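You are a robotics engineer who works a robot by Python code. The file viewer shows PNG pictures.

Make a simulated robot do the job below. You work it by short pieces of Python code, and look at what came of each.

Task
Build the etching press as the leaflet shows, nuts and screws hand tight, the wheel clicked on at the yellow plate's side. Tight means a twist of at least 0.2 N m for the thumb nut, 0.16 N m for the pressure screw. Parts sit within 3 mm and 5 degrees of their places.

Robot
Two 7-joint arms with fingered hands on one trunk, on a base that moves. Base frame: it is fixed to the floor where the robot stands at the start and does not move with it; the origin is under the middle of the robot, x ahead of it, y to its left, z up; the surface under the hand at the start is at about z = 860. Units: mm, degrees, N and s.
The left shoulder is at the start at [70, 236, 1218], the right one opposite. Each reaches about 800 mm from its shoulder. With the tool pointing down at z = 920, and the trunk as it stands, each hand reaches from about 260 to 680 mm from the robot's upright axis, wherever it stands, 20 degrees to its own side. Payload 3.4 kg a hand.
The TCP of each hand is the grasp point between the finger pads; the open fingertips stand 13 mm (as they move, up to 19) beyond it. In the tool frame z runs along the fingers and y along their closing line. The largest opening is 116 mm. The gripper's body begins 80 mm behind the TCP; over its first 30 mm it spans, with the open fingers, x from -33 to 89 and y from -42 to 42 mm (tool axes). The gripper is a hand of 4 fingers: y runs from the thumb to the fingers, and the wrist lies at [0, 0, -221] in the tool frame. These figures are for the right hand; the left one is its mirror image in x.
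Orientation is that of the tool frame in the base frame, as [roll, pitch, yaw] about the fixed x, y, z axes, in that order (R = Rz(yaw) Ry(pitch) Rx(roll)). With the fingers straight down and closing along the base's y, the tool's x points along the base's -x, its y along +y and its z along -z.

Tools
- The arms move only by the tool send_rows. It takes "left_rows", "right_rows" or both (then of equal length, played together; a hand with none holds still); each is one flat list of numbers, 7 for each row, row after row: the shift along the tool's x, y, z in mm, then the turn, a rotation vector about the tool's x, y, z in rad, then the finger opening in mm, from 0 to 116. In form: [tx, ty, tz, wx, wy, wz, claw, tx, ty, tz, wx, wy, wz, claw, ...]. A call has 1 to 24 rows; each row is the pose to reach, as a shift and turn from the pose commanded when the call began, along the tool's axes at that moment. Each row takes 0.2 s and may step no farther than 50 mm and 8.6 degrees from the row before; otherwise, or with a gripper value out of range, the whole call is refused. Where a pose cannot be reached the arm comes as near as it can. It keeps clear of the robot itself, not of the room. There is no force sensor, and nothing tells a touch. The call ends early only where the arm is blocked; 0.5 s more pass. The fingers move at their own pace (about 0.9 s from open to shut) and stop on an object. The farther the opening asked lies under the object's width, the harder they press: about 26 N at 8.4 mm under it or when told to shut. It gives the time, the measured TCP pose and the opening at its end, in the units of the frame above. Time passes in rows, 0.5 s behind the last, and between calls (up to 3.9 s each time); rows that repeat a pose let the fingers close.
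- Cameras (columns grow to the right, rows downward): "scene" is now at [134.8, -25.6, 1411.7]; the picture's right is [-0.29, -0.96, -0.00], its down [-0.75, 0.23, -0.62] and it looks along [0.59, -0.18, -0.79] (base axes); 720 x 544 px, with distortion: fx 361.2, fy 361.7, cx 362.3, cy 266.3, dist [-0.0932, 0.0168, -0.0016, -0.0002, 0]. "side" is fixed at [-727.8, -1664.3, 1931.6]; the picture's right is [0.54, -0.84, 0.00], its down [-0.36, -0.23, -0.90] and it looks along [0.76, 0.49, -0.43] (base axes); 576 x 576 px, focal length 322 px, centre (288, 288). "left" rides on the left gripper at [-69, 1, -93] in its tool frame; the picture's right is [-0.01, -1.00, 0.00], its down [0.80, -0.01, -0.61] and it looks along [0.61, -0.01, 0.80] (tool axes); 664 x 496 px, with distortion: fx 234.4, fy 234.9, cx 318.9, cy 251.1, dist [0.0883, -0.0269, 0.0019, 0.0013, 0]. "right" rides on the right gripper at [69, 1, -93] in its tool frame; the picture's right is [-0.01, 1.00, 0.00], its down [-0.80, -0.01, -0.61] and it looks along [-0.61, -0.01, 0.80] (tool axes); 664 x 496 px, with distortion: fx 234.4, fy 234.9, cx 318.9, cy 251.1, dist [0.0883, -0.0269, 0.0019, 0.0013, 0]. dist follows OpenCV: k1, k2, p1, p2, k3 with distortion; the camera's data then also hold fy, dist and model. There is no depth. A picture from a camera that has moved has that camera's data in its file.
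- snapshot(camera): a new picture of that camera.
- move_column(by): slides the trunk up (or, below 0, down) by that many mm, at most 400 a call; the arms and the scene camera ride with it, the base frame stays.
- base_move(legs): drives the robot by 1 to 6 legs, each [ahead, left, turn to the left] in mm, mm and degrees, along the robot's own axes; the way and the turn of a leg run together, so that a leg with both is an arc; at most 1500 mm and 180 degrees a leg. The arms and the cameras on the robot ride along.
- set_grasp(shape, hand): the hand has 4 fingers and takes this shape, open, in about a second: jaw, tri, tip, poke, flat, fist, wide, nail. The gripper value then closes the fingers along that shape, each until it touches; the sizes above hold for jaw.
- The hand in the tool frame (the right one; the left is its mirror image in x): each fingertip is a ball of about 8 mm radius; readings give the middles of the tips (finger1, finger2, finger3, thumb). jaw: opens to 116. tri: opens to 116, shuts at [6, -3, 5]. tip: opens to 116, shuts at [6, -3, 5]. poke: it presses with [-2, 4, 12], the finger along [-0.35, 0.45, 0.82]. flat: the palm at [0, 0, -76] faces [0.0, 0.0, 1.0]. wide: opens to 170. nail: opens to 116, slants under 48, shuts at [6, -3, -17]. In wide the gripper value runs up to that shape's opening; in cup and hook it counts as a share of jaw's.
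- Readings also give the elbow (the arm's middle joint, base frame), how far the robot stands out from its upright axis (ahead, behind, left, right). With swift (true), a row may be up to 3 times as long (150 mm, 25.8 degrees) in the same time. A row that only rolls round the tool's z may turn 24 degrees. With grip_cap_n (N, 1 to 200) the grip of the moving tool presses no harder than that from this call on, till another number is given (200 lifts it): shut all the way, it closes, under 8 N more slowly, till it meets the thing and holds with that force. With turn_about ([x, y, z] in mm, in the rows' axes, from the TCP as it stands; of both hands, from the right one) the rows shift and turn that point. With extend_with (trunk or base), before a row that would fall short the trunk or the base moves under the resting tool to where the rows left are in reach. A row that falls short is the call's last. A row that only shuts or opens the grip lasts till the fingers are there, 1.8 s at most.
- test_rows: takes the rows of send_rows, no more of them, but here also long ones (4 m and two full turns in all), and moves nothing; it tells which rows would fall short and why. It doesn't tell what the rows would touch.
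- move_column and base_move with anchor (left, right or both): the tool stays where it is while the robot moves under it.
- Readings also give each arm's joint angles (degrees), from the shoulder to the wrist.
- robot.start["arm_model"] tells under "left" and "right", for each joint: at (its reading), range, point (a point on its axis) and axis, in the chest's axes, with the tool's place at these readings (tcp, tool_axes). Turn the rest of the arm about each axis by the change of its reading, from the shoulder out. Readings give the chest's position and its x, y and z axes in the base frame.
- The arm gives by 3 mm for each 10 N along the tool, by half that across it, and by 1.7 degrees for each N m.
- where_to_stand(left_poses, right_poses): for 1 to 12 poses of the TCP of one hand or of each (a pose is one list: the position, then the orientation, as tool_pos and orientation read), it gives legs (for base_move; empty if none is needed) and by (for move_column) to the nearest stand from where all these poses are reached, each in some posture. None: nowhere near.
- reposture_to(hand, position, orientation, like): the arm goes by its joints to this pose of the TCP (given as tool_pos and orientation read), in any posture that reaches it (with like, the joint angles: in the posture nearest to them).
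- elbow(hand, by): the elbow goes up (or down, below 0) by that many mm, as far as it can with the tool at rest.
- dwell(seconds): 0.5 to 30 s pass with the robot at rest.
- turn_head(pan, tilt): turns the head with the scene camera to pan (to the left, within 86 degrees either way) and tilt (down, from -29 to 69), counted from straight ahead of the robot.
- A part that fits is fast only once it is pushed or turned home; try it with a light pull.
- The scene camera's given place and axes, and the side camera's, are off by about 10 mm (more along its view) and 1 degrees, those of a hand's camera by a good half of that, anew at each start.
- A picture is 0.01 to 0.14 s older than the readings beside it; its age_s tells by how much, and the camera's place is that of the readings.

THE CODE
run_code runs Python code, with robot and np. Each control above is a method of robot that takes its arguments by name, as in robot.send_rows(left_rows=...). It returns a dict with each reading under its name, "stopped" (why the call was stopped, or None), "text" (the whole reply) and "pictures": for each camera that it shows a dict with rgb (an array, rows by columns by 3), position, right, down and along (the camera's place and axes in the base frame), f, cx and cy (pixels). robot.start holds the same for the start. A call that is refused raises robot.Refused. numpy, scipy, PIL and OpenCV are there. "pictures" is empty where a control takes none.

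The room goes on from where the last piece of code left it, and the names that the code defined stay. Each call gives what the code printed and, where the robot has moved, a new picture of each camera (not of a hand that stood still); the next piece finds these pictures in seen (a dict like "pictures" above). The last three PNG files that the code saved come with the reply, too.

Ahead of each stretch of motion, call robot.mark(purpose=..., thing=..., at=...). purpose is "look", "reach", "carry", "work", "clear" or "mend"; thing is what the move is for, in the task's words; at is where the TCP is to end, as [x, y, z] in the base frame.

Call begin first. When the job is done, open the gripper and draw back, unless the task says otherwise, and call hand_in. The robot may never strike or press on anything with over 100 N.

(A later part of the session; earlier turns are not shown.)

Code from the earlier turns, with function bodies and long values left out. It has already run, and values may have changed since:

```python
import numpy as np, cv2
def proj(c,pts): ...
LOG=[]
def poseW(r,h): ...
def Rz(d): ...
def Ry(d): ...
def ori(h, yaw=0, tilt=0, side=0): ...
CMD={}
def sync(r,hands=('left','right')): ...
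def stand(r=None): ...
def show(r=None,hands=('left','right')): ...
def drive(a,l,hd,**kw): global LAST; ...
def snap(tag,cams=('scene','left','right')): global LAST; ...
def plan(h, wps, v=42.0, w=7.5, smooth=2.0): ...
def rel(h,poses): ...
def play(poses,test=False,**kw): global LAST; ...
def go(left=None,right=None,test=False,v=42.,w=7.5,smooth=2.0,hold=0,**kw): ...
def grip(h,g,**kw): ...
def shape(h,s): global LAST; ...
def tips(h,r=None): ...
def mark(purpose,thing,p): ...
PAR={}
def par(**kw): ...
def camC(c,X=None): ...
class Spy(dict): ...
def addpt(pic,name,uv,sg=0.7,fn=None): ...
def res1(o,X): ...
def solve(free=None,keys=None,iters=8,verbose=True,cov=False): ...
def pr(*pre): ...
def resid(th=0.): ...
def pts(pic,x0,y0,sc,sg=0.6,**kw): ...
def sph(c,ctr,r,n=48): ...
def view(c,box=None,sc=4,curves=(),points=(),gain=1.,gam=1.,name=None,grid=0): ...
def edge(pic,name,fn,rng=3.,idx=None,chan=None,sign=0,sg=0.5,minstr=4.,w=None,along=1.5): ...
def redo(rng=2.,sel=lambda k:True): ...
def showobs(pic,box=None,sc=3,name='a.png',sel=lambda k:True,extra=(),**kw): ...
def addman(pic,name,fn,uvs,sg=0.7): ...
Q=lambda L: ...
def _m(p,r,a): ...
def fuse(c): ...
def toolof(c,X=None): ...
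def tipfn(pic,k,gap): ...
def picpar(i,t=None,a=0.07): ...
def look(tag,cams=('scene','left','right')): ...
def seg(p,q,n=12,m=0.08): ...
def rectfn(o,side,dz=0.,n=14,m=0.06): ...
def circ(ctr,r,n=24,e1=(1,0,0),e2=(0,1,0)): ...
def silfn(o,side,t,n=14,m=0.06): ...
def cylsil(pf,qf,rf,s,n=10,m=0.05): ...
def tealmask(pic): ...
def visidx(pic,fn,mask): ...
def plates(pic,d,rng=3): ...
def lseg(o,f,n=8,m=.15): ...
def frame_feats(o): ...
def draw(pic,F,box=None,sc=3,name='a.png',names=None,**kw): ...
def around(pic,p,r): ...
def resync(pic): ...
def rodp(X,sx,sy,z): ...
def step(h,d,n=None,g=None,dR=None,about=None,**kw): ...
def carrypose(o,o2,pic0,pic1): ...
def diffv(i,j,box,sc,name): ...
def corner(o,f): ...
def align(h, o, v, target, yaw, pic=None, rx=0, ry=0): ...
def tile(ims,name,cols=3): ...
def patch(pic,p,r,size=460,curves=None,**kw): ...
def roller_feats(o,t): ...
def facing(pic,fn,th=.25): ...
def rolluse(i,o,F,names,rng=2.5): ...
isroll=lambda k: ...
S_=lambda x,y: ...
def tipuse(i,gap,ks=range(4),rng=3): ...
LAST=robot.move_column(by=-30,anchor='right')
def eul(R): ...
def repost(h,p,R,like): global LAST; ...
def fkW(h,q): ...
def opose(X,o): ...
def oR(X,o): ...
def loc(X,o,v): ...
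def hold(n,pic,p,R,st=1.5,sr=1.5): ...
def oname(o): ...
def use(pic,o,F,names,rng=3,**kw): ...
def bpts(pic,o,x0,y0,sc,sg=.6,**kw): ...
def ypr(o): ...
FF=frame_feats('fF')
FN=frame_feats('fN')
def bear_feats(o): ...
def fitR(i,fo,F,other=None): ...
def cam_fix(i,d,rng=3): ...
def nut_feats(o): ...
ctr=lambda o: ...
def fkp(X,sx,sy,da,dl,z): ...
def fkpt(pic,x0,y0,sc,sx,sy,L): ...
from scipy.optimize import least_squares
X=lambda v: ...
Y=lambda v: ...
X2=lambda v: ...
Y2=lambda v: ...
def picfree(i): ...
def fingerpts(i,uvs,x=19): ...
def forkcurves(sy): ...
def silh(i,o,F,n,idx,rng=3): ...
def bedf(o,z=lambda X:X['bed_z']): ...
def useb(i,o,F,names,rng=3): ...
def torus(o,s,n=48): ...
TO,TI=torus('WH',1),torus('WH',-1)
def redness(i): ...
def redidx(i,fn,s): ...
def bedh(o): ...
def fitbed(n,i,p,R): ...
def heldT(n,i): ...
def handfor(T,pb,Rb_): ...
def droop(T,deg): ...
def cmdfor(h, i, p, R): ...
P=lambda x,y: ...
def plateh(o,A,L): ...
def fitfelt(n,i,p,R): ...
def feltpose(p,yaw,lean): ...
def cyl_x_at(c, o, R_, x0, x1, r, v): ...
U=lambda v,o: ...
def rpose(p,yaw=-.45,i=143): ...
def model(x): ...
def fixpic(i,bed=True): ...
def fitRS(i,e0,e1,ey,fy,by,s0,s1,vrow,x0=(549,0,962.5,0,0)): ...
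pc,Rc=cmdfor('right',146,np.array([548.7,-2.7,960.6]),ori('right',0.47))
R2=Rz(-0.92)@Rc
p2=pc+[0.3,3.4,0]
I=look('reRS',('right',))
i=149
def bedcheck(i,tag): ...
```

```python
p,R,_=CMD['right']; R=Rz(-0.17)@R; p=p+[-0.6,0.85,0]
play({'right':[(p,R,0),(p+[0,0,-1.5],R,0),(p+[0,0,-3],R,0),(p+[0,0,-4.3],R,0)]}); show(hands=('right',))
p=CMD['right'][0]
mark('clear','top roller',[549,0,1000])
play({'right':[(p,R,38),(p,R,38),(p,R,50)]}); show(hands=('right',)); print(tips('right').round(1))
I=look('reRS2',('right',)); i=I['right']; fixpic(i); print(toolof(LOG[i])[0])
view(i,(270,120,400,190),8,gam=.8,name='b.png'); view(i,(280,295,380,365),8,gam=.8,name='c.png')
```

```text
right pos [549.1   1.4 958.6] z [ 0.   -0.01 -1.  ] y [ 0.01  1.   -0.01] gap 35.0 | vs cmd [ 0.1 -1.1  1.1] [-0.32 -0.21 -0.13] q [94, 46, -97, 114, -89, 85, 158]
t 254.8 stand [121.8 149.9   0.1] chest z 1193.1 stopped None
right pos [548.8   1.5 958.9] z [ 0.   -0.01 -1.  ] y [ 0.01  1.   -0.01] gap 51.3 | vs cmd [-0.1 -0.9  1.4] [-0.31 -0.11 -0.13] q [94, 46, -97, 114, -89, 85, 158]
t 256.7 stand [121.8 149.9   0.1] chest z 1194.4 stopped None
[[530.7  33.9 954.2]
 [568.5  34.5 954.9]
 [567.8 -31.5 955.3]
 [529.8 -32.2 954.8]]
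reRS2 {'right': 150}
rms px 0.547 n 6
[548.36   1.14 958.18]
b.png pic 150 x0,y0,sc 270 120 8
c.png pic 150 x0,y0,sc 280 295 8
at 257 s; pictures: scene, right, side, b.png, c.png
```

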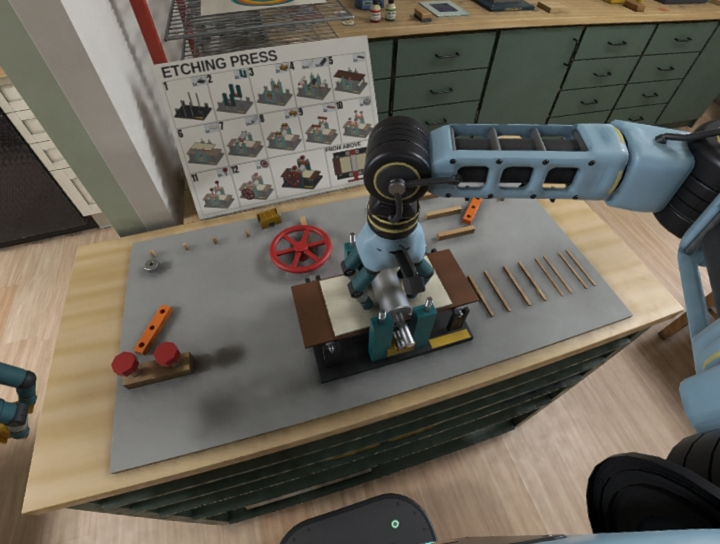

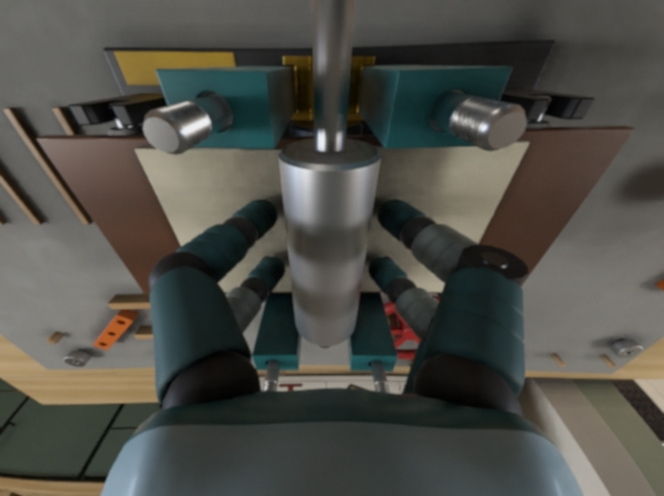

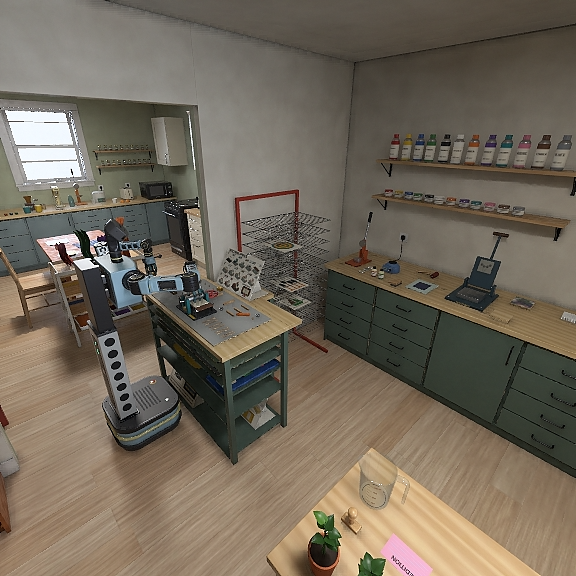

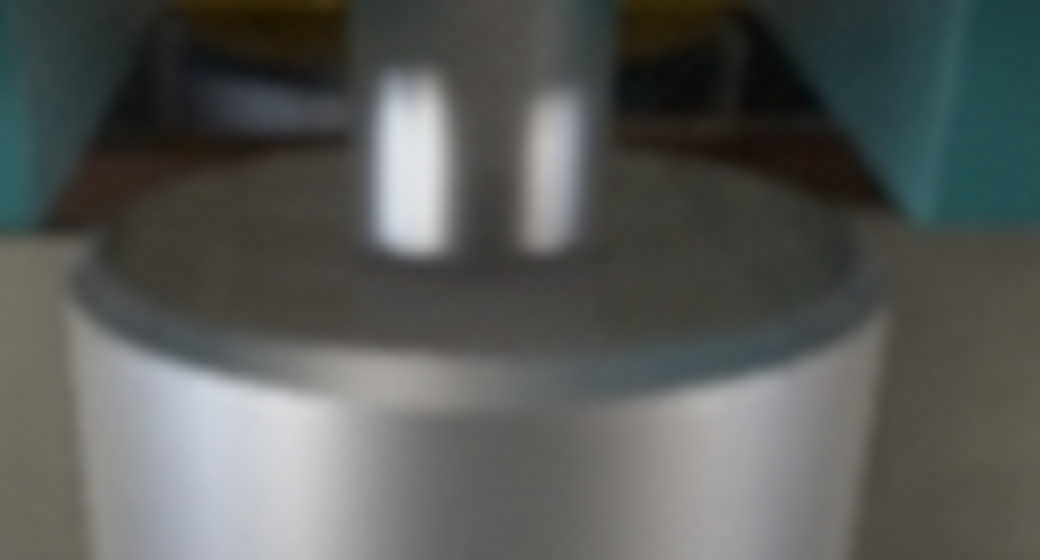

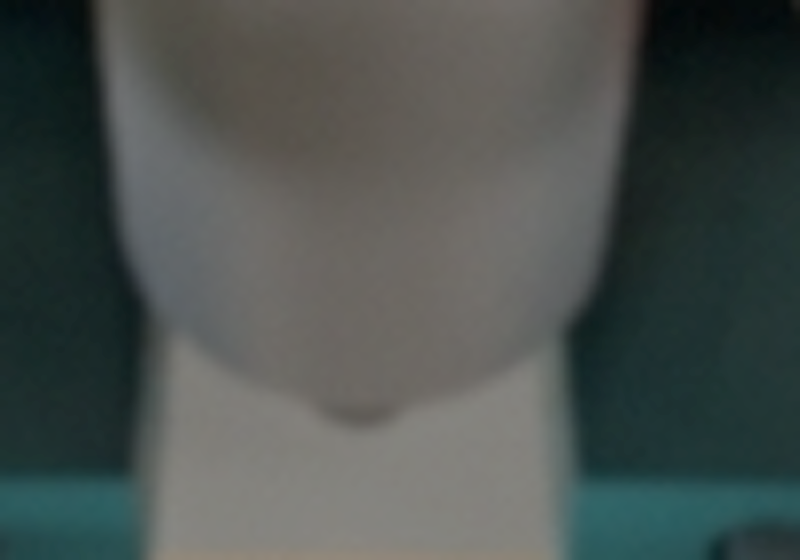

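```python
x=fitRS(150,U(66,270),U(890,270),U(410,120),U(352,120),U(412,295),U(113,280),U(616,280),295+200/8)
bedcheck(150,'k2')
TU=heldT('g6',114); print(TU[0], ypr(('g6',114)))
def upose(p,yaw,i=114,T=None): return cmdfor('left',i,*handfor(T or TU,p,Rz(yaw)))
pr_,Rr_,_=CMD['right']
wr=[(pr_+[0,0,35],Rr_,52,25),(np.array([545,-40,1025.]),Rr_,52),(np.array([500,-270,1040.]),ori('right',30),52)]
fN=np.array([PAR['fN_a'],PAR['fN_l'],0])
wl=[upose(q,y)+(14,v) for q,y,v in [((472,330,1040),-70,35),((481,70,1046),-3,35),(fN+[0,0,1040],PAR['fN_yaw'],25),(fN+[0,0,1016],PAR['fN_yaw'],15)]]
for w in wl: print(w[0].round(1),w[1][:,0].round(2))
go(left=wl,right=wr,test=True)
```

```text
[549.05   1.   963.74  -0.72  -0.72] [-0.1  0.1 -0.8  0.7  0.3  0.6 -0.6]
rms px 0.227 n 8
k2f a=549.90(3.00) l=1.50(0.19) z=942.32(0.14) yaw=0.12(0.36)
k2b a=550.56(0.13) l=1.48(0.14) z=937.87(0.12) yaw=-89.44(0.06)
[-0.14  1.3  -0.55] [-90.74  -0.03   0.07]
[ 472.6  329.1 1039.7] [-0.94 -0.33 -0.  ]
[ 482.6   70.1 1045.7] [-0.06 -1.   -0.  ]
[ 483.1    1.5 1039.7] [-0.02 -1.   -0.  ]
[ 483.1    1.5 1015.7] [-0.02 -1.   -0.  ]
every row is in reach
left fingertips at the last pose, as now bent (base frame): [[456.0, -92.0, 1011.0], [446.0, -129.0, 1011.0], [479.0, -138.0, 1011.0], [488.0, -102.0, 1011.0]]
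right fingertips at the last pose, as now bent (base frame): [[392.0, -357.0, 1035.0], [428.0, -347.0, 1035.0], [447.0, -410.0, 1035.0], [410.0, -422.0, 1035.0]]
at 257 s; pictures: scene, side
```

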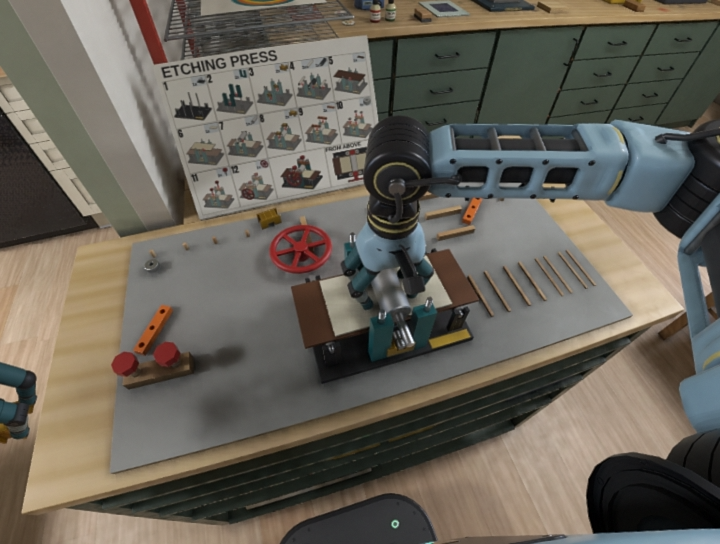

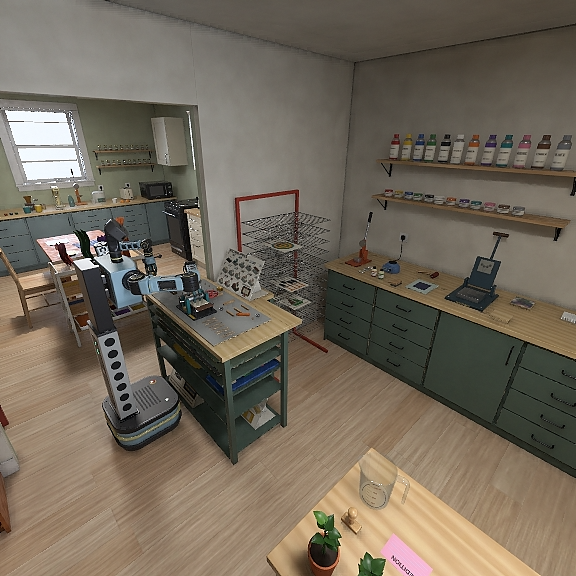

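```python
def go2(left=None,right=None,delay={},test=False,v=42.,w=7.5,smooth=2.0,**kw):
    pl={h:plan(h,wp,v,w,smooth) for h,wp in (('left',left),('right',right)) if wp}
    ns={h:max(1,int(np.ceil(t-1e-6))) for h,(at,t) in pl.items()}
    n=max(ns[h]+delay.get(h,0) for h in pl)
    poses={h:[at(t*np.clip((i+1-delay.get(h,0))/ns[h],0,1)) for i in range(n)] for h,(at,t) in pl.items()}
    if test=='print':
        for i in range(n): print([ps[i][0].round(0).tolist() for ps in poses.values()])
        return
    return play(poses,test,**kw)
go2(left=wl,right=wr,delay=dict(left=1),test='print')
mark('carry','upper bearing',[481.5,1.3,989])
go2(left=wl,right=wr,delay=dict(left=1)); show()
I=look('hoverU2',('left','scene')); i=I['left']
G6=bear_feats(('g6',i))
draw(i,{**G6,**{'N'+k:v for k,v in FN.items() if k[:3]=='top'}},(200,60,440,330),4,'a.png',gam=.7)
```

```text
[[467.0, 471.0, 1010.0], [549.0, 2.0, 963.0]]
[[467.0, 463.0, 1012.0], [549.0, 0.0, 979.0]]
[[468.0, 439.0, 1017.0], [547.0, -14.0, 1003.0]]
[[470.0, 406.0, 1024.0], [543.0, -44.0, 1020.0]]
[[471.0, 372.0, 1031.0], [537.0, -81.0, 1028.0]]
[[472.0, 340.0, 1037.0], [530.0, -119.0, 1030.0]]
[[473.0, 310.0, 1040.0], [522.0, -158.0, 1033.0]]
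[[474.0, 281.0, 1041.0], [514.0, -196.0, 1035.0]]
[[476.0, 253.0, 1041.0], [507.0, -234.0, 1038.0]]
[[477.0, 225.0, 1042.0], [502.0, -261.0, 1039.0]]
[[478.0, 197.0, 1043.0], [500.0, -270.0, 1040.0]]
[[479.0, 168.0, 1043.0], [500.0, -270.0, 1040.0]]
[[480.0, 140.0, 1044.0], [500.0, -270.0, 1040.0]]
[[481.0, 112.0, 1045.0], [500.0, -270.0, 1040.0]]
[[482.0, 84.0, 1045.0], [500.0, -270.0, 1040.0]]
[[483.0, 58.0, 1044.0], [500.0, -270.0, 1040.0]]
[[483.0, 34.0, 1043.0], [500.0, -270.0, 1040.0]]
[[483.0, 13.0, 1039.0], [500.0, -270.0, 1040.0]]
[[483.0, 2.0, 1029.0], [500.0, -270.0, 1040.0]]
[[483.0, 1.0, 1019.0], [500.0, -270.0, 1040.0]]
[[483.0, 1.0, 1016.0], [500.0, -270.0, 1040.0]]
left pos [ 482.4    2.1 1015.5] z [-0.  0. -1.] y [-1.    0.02  0.  ] gap 21.2 | vs cmd [-0.7  0.6 -0.2] [ 0.07  0.07 -0.13] q [104, -10, -94, 80, -75, 86, 88]
right pos [ 500.7 -271.1 1038.3] z [ 0.  0. -1.] y [-0.5   0.86 -0.  ] gap 51.5 | vs cmd [ 0.7 -1.1 -1.7] [ 0.1  -0.17  0.2 ] q [99, 92, -86, 115, -85, 102, 84]
t 262.4 stand [121.8 149.9   0.1] chest z 1191.5 stopped None
hoverU2 {'left': 151, 'scene': 152}
a.png pic 151 x0,y0,sc 200 60 4
at 262 s; pictures: scene, right, left, side, a.png
```

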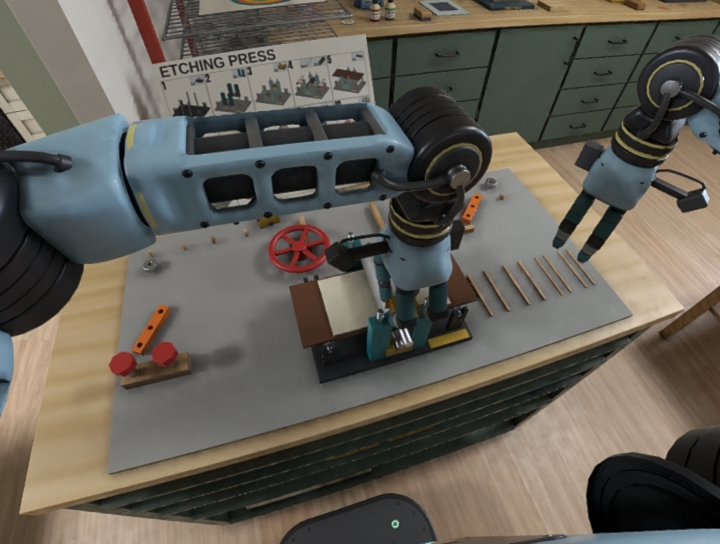

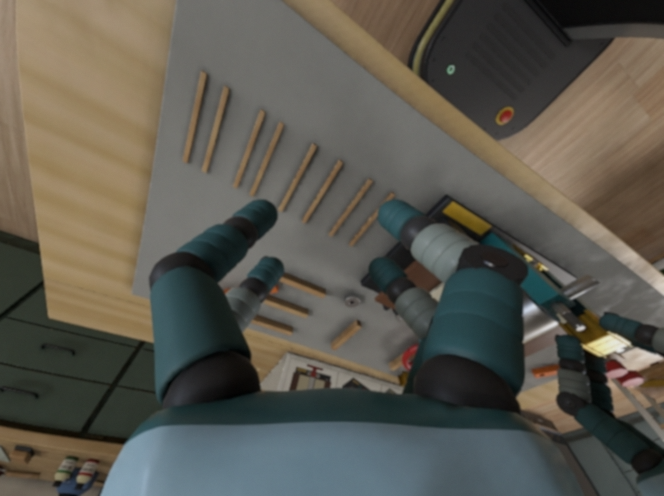

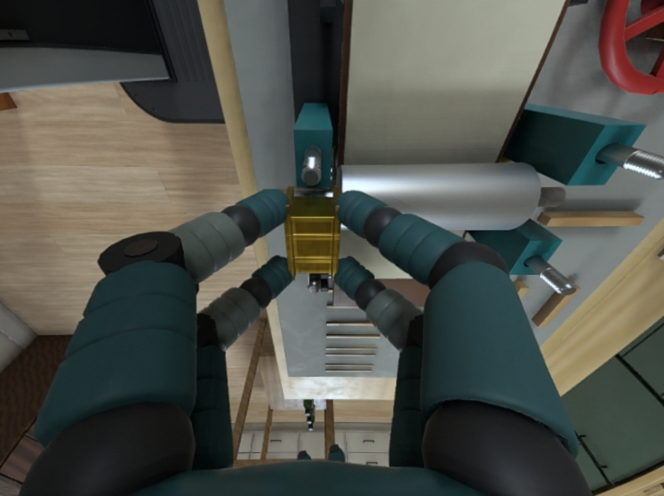

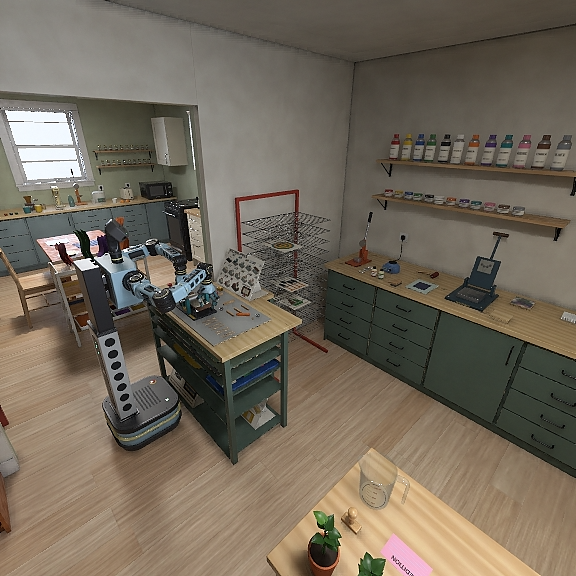

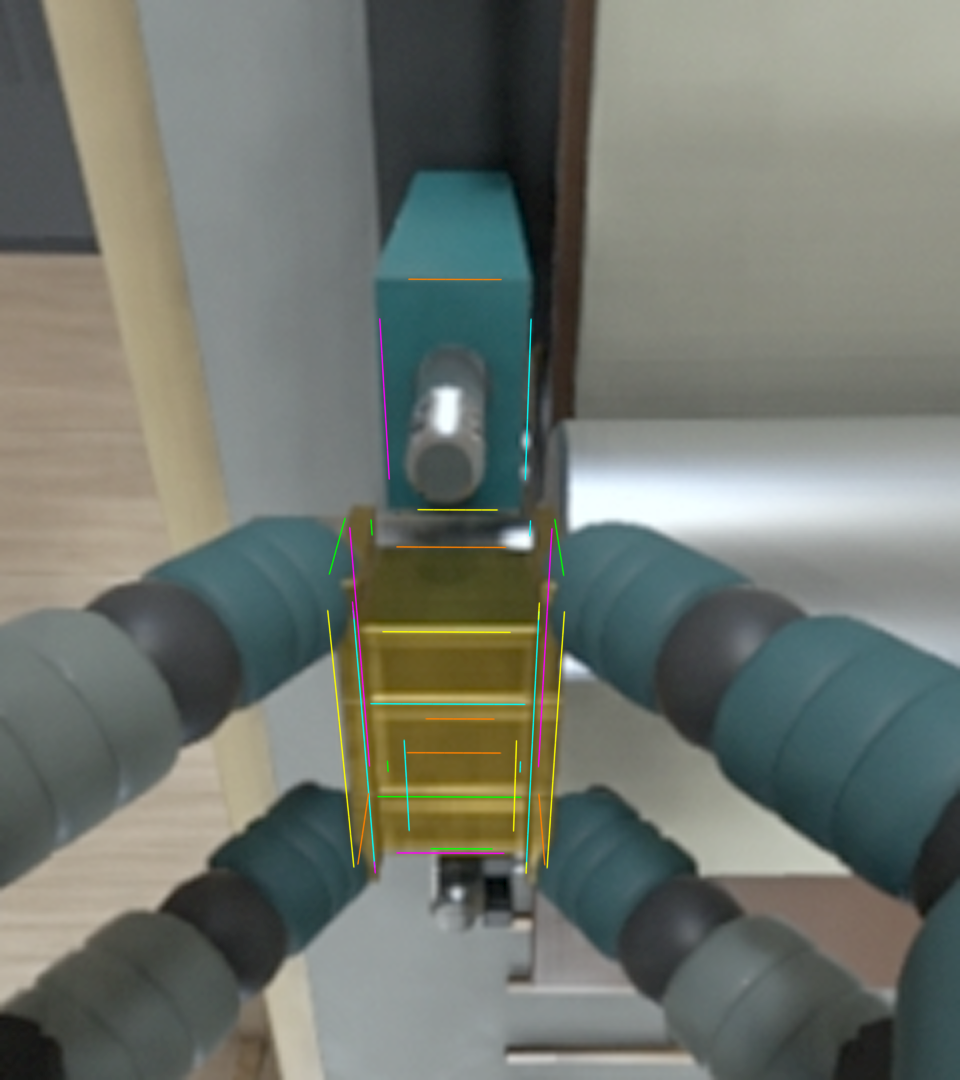

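```python
i=151
use(i,'fN',FN,'topOL topIL topNL topFL vONL vOFL',2.5); use(i,'fF',FF,'topOL topIL topNL topFL vONL topNR topFR topIR',2.5)
for n,fn in (('o',TO),('i',TI)): edge(i,'WH.'+n,fn,3,idx=redidx(i,fn,1),minstr=3)
solve(free=picfree(i)); p,R=toolof(LOG[i]); print(p)
hold('g12',i,p+R@TU[0],R@TU[1],1.5,1.5); G=bear_feats(('g12',i))
for it in range(2):
    use(i,'g12',G,'endP endM lowP lowM topp topm',2.5); solve(free=lambda k:k.startswith('g12_'),verbose=it==1)
print(heldT('g12',i)[0], loc(PAR,('g12',i),[0,0,0]),loc(PAR,('g12',i),[0,0,-21.5]),ypr(('g12',i)))
par(RT_a=(549,1),RT_l=(1,4),RT_z=(962.6,.7),RT_yaw=(-.7,2)); FT=roller_feats('RT','rs')
for it in range(2):
    rolluse(i,'RT',FT,'bodya bodyb',3); solve(free=lambda k:k.startswith('RT_'),verbose=it)
pr('RT')
showobs(i,(260,80,664,320),3.3,'a.png',gam=.7); tile([view(j,(270,175,360,290),7,gam=.7) for j in (109,151)],'b.png',2)
```

```text
rms px 0.576 n 6
[ 482.54    1.27 1015.27]
rms px 0.703 n 6
[-0.64  0.97 -0.63] [ 481.58    1.93 1015.91] [481.42   1.29 994.42] [-0.7   0.41 -1.69]
rms px 0.066 n 4
RT a=549.00(1.00) l=1.37(0.30) z=962.60(0.70) yaw=-0.67(0.42)
a.png pic 151 x0,y0,sc 260 80 3.3
at 262 s; pictures: a.png, b.png
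```

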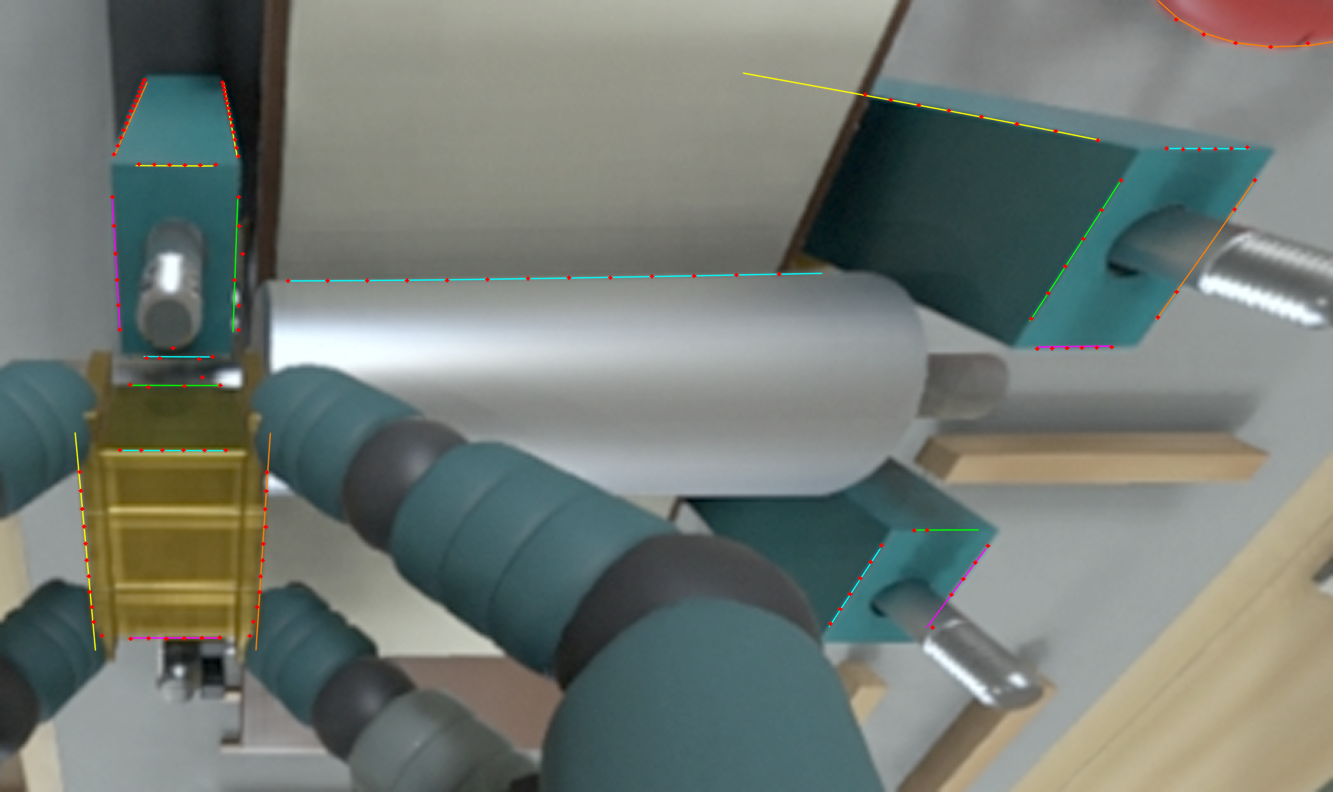

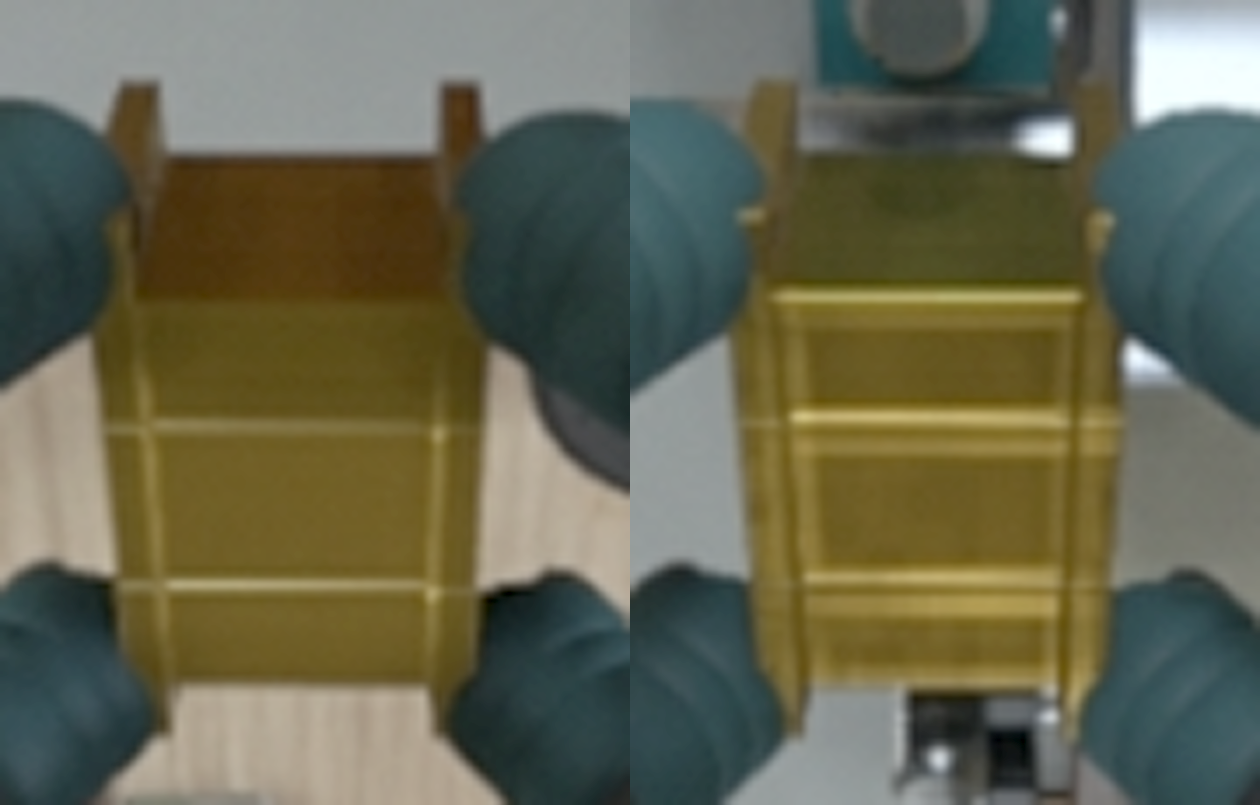

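```python
print(loc(PAR,('g6',151),[0,0,0]),loc(PAR,('g6',151),[0,0,-21.5]),ypr(('g6',151)))
step('left',[0.15,-0.1,-17],v=5); show(hands=('left',))
I=look('insU2',('left',)); i=I['left']
tile([view(j,(260,130,370,310),5,gam=.7) for j in (151,i)],'b.png',2)
```

```text
[ 481.24    1.44 1015.82] [481.23   1.47 994.32] [-0.68  0.01  0.06]
left pos [ 481.6    1.7 1004.7] z [-0.   -0.01 -1.  ] y [-1.    0.02  0.  ] gap 21.5 | vs cmd [-1.6  0.3  6. ] [-0.63 -0.12 -0.13] q [103, -10, -95, 81, -76, 84, 88]
t 264.1 stand [121.8 149.9   0.1] chest z 1191.0 stopped None
insU2 {'left': 153}
at 264 s; pictures: scene, left, side, b.png
```

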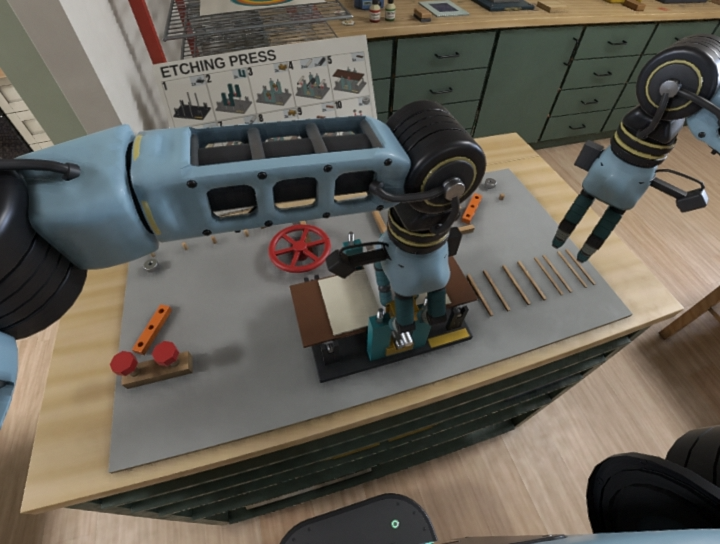

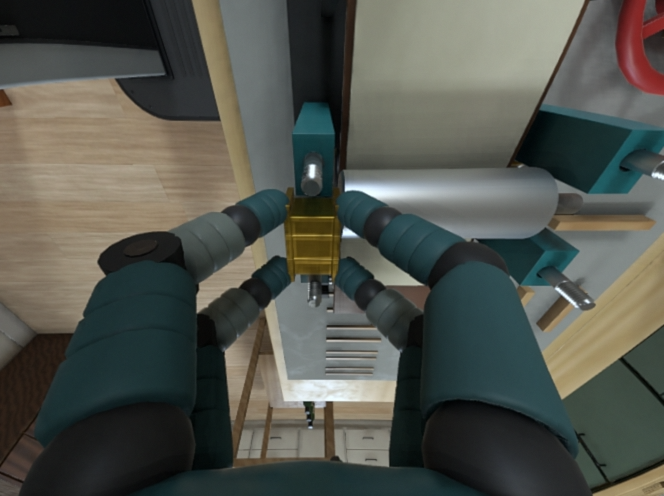

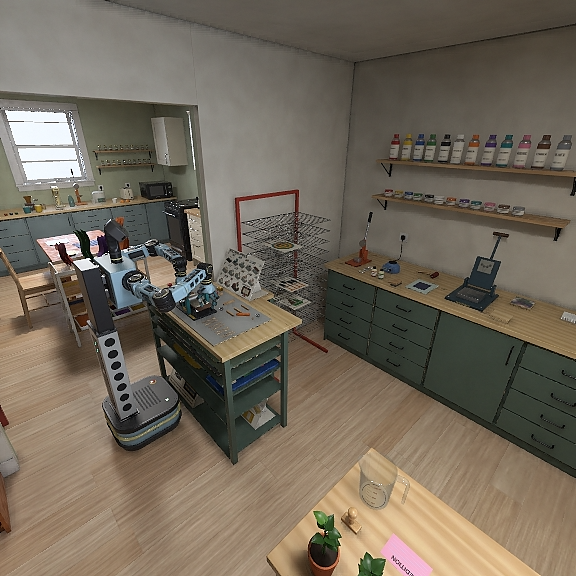

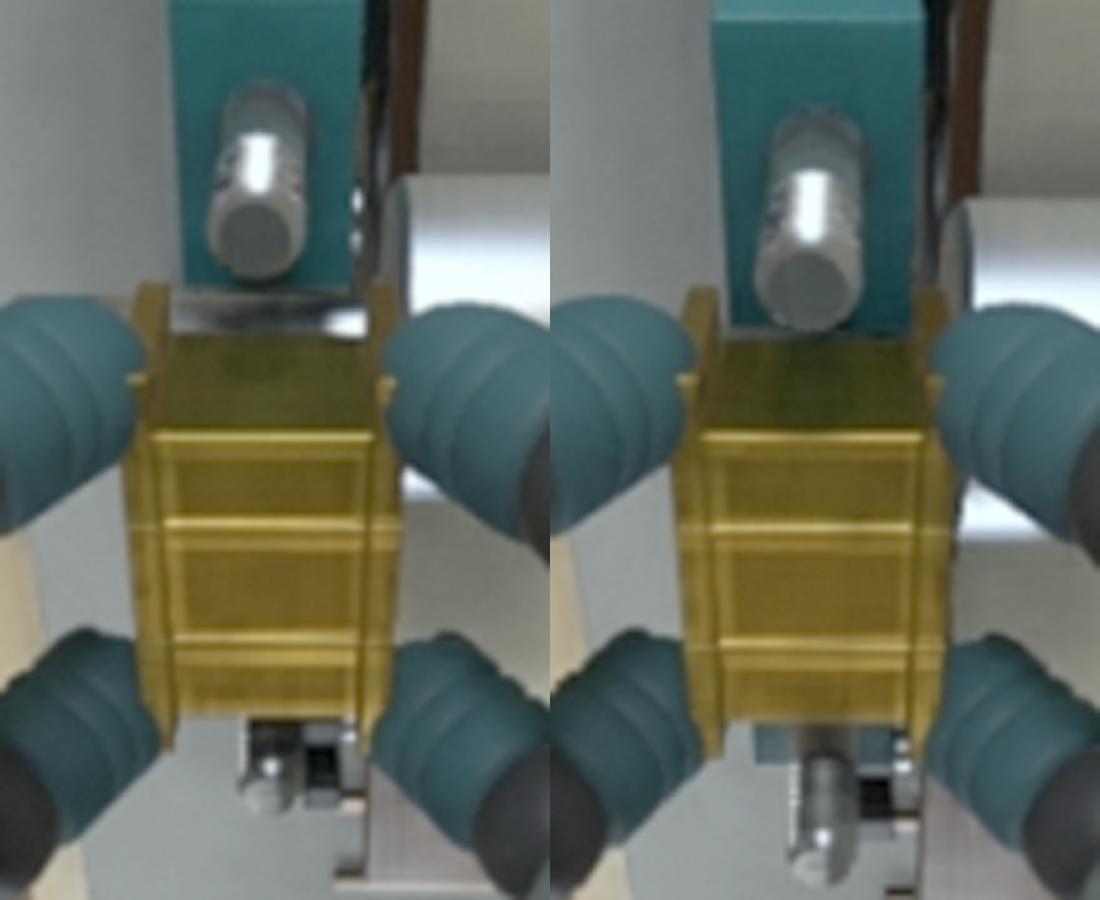

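```python
i=153
use(i,'fN',FN,'topOL topNL topFL vONL vOFL topOR',2.5); use(i,'fF',FF,'topOL topIL topNL topFL vONL topNR topFR topIR',2.5)
solve(free=picfree(i)); p,R=toolof(LOG[i]); print(p)
hold('g13',i,p+R@TU[0],R@TU[1],1,.7); G=bear_feats(('g13',i))
for it in range(2):
    use(i,'g13',G,'endM lowP lowM topp topm',2); solve(free=lambda k:k.startswith('g13_'),verbose=it==1)
print(heldT('g13',i)[0], loc(PAR,('g13',i),[0,0,0]),loc(PAR,('g13',i),[0,0,-21.5]),ypr(('g13',i)))
tile([view(i,(280,170,350,215),10,gam=.6),draw(i,{**G,**{'N'+k:v for k,v in FN.items() if k[:3]=='top'}},(280,170,350,215),10,None,gam=.6),view(i,(280,255,350,300),10,gam=.6),draw(i,{**G,**{'N'+k:v for k,v in FN.items() if k[:3]=='top'}},(280,255,350,300),10,None,gam=.6)],'a.png',2)
I=look('insU2r',('right','scene')); view(I['right'],(540,280,640,380),9,name='b.png',gam=.8); view(I['scene'],(355,285,445,370),10,name='c.png',gam=.7)
```

```text
rms px 0.561 n 6
[ 482.05    1.01 1004.47]
rms px 0.767 n 6
[-0.43  0.83 -1.84] [ 481.23    1.47 1006.3 ] [481.31   1.3  984.81] [-1.12 -0.22 -0.46]
insU2r {'right': 154, 'scene': 155}
b.png pic 154 x0,y0,sc 540 280 9
c.png pic 155 x0,y0,sc 355 285 10
at 264 s; pictures: a.png, b.png, c.png
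```

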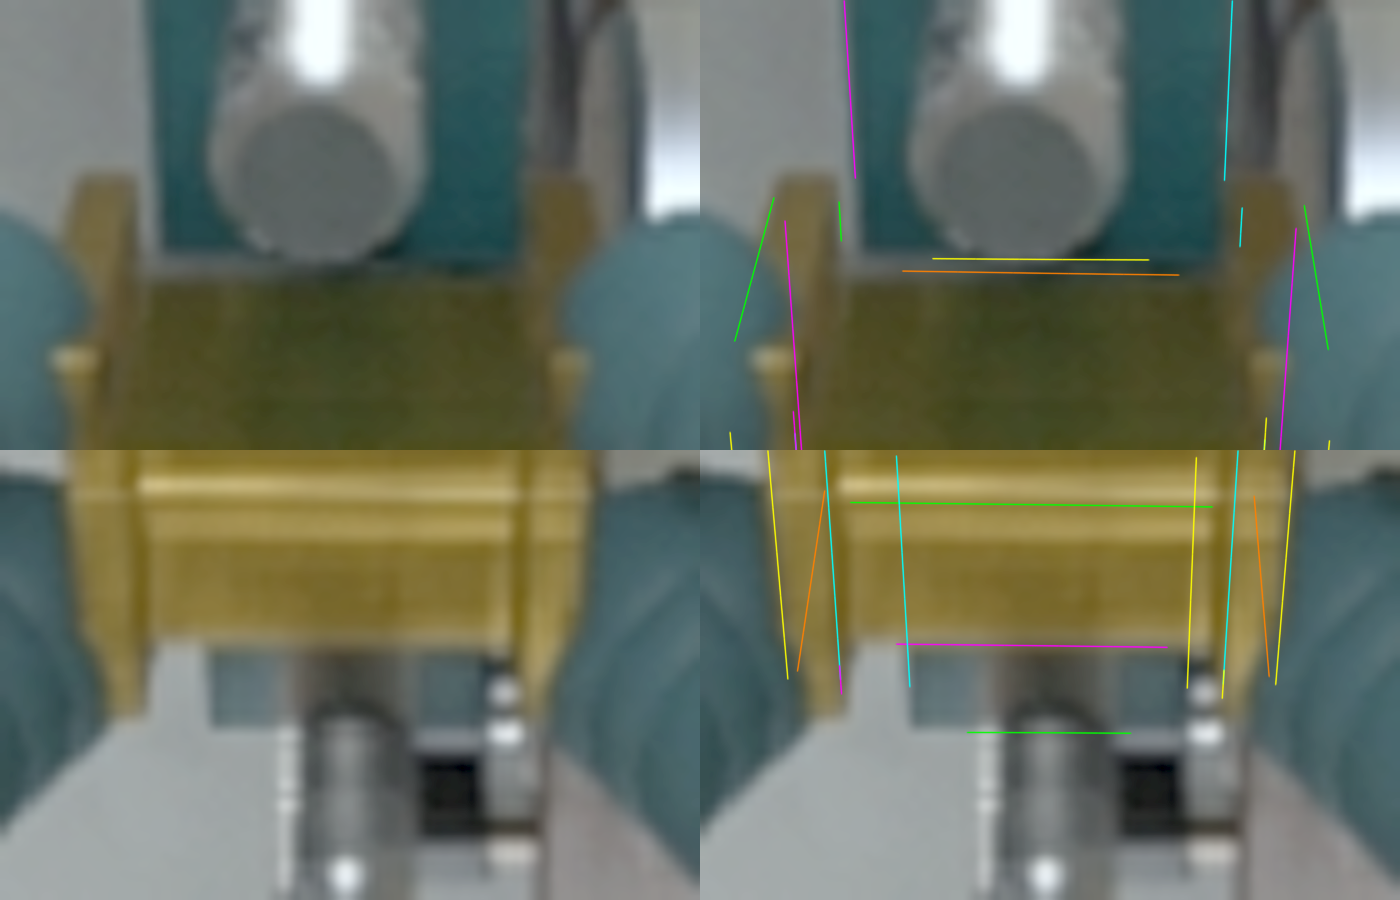

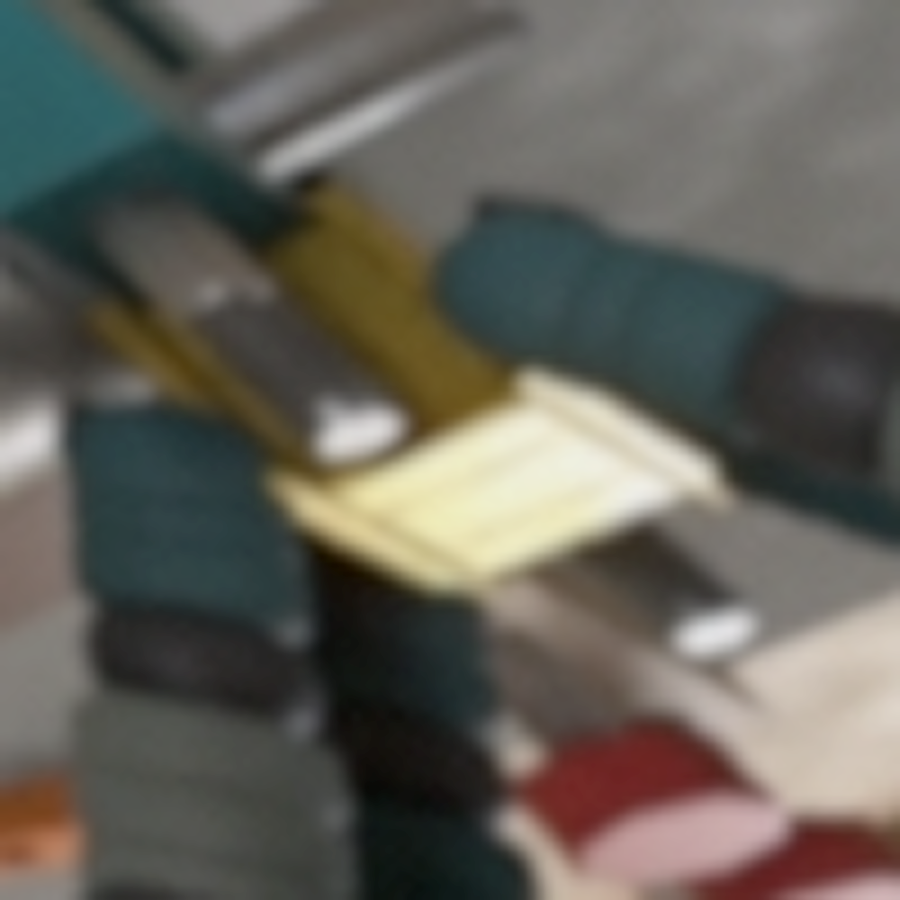

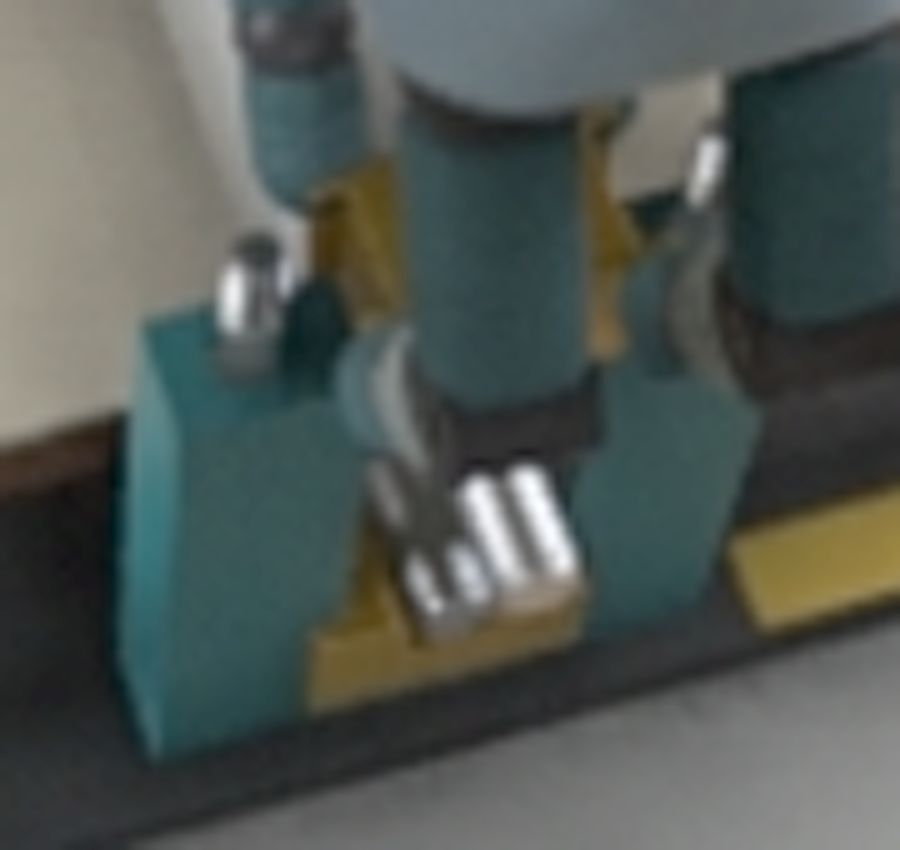

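```python
p,R,_=CMD['left']; R2=Rz(0.3)@R; d=np.array([0.6,0.65,0])
play({'left':[(p+[0,0,5],R,14),(p+[0,0,8.5],R,14),(p+d+[0,0,8.5],R2,14),(p+d+[0,0,7.5],R2,14),(p+d+[0,0,5.5],R2,14),(p+d+[0,0,3],R2,14)]}); show(hands=('left',))
I=look('insU2b',('left',)); i=I['left']
tile([view(j,(280,170,350,300),7,gam=.6) for j in (153,i)],'b.png',2)
```

```text
left pos [ 482.9    1.8 1001.5] z [-0.  0. -1.] y [-1.    0.01  0.  ] gap 21.5 | vs cmd [-0.9 -0.3 -0.2] [0.07 0.07 0.07] q [103, -10, -96, 81, -76, 84, 89]
t 266.0 stand [121.8 149.9   0.1] chest z 1192.3 stopped None
insU2b {'left': 156}
at 266 s; pictures: scene, left, side, b.png
```

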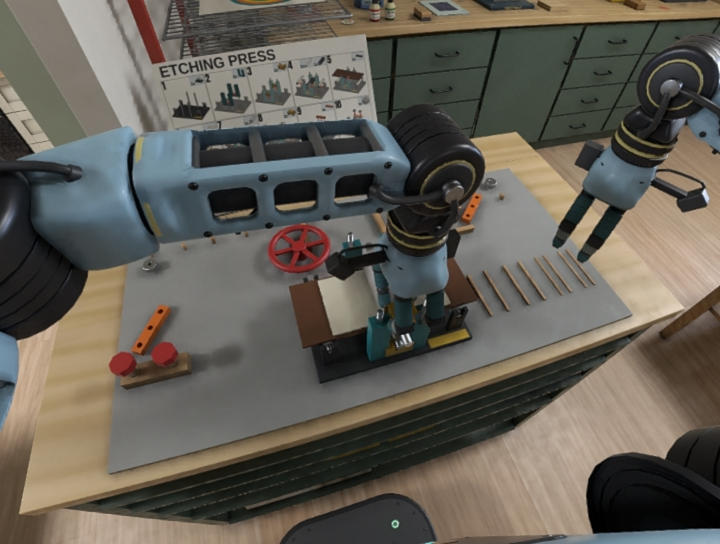

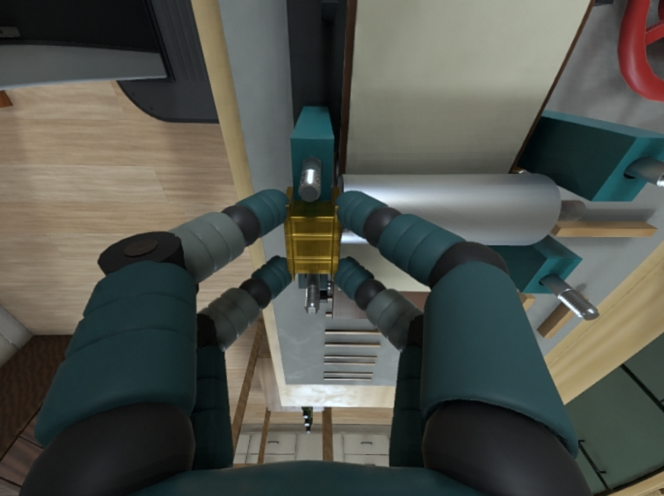

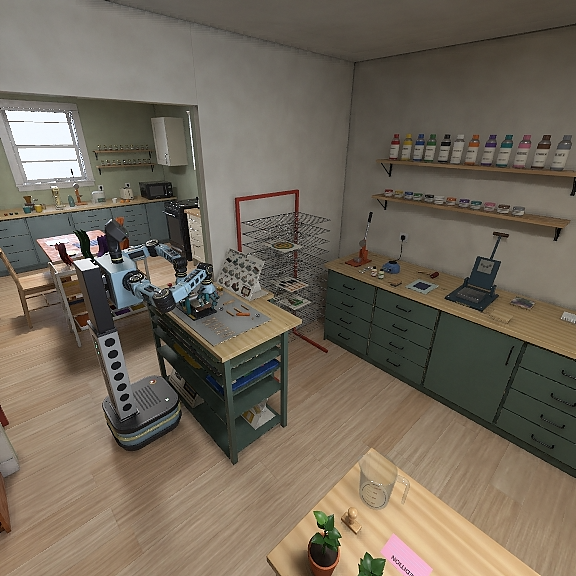

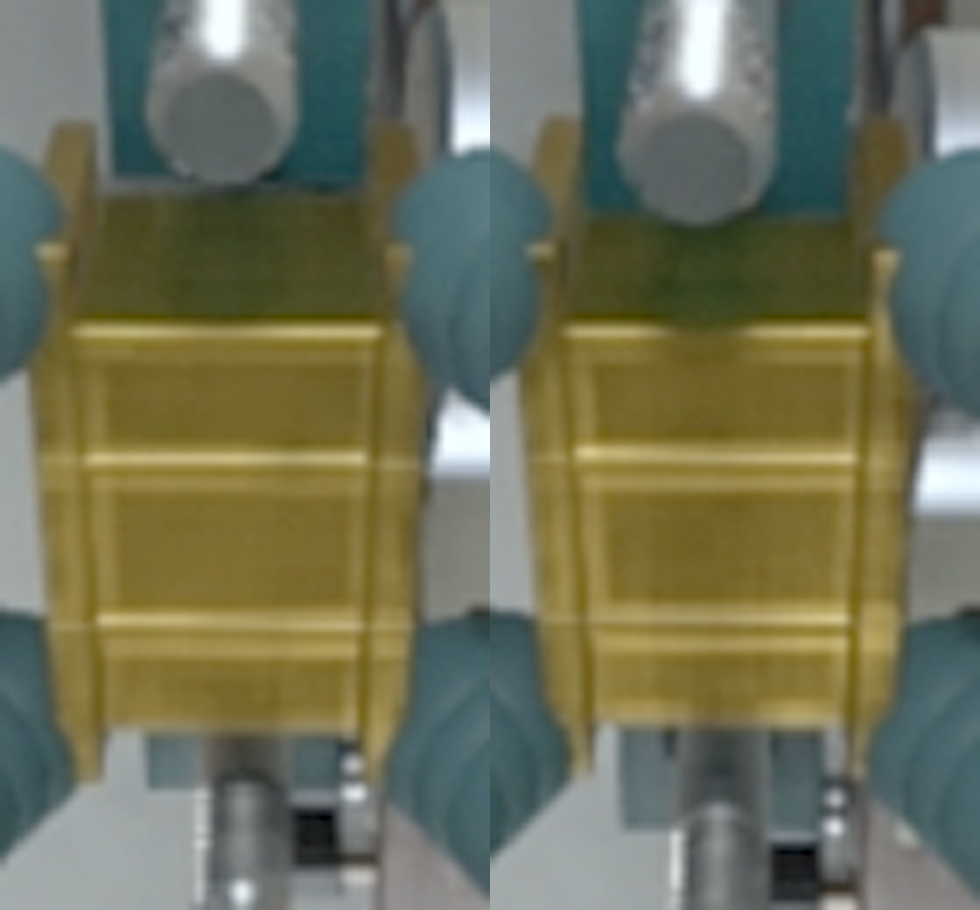

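```python
step('left',[-0.3,0,-13.7],v=5); show(hands=('left',)); print(tips('left').round(1))
i0=look('insU2c',('left',))['left']
e=poseW(LAST,'left')[0][2]-CMD['left'][0][2]
assert e<2.5
mark('clear','upper bearing',[482,1.3,1030])
grip('left',33)
I=look('relU2',('left','right','scene')); i=I['left']
tile([view(j,(260,130,390,320),5,gam=.7) for j in (i0,i)],'b.png',2); view(I['right'],(520,260,640,380),8,name='c.png',gam=.8)
```

```text
left pos [482.8   2.9 988.1] z [ 0.  0. -1.] y [-1.    0.01 -0.  ] gap 22.0 | vs cmd [-0.7  0.8  0.1] [ 0.07 -0.13  0.07] q [102, -11, -97, 81, -77, 83, 89]
t 267.3 stand [121.8 149.9   0.1] chest z 1192.4 stopped None
[[466.2  22.4 984.4]
 [465.4 -16.3 983.6]
 [498.9 -16.9 985.9]
 [498.8  21.5 984.3]]
insU2c {'left': 157}
relU2 {'left': 158, 'right': 159, 'scene': 160}
c.png pic 159 x0,y0,sc 520 260 8
at 269 s; pictures: scene, left, side, b.png, c.png
```

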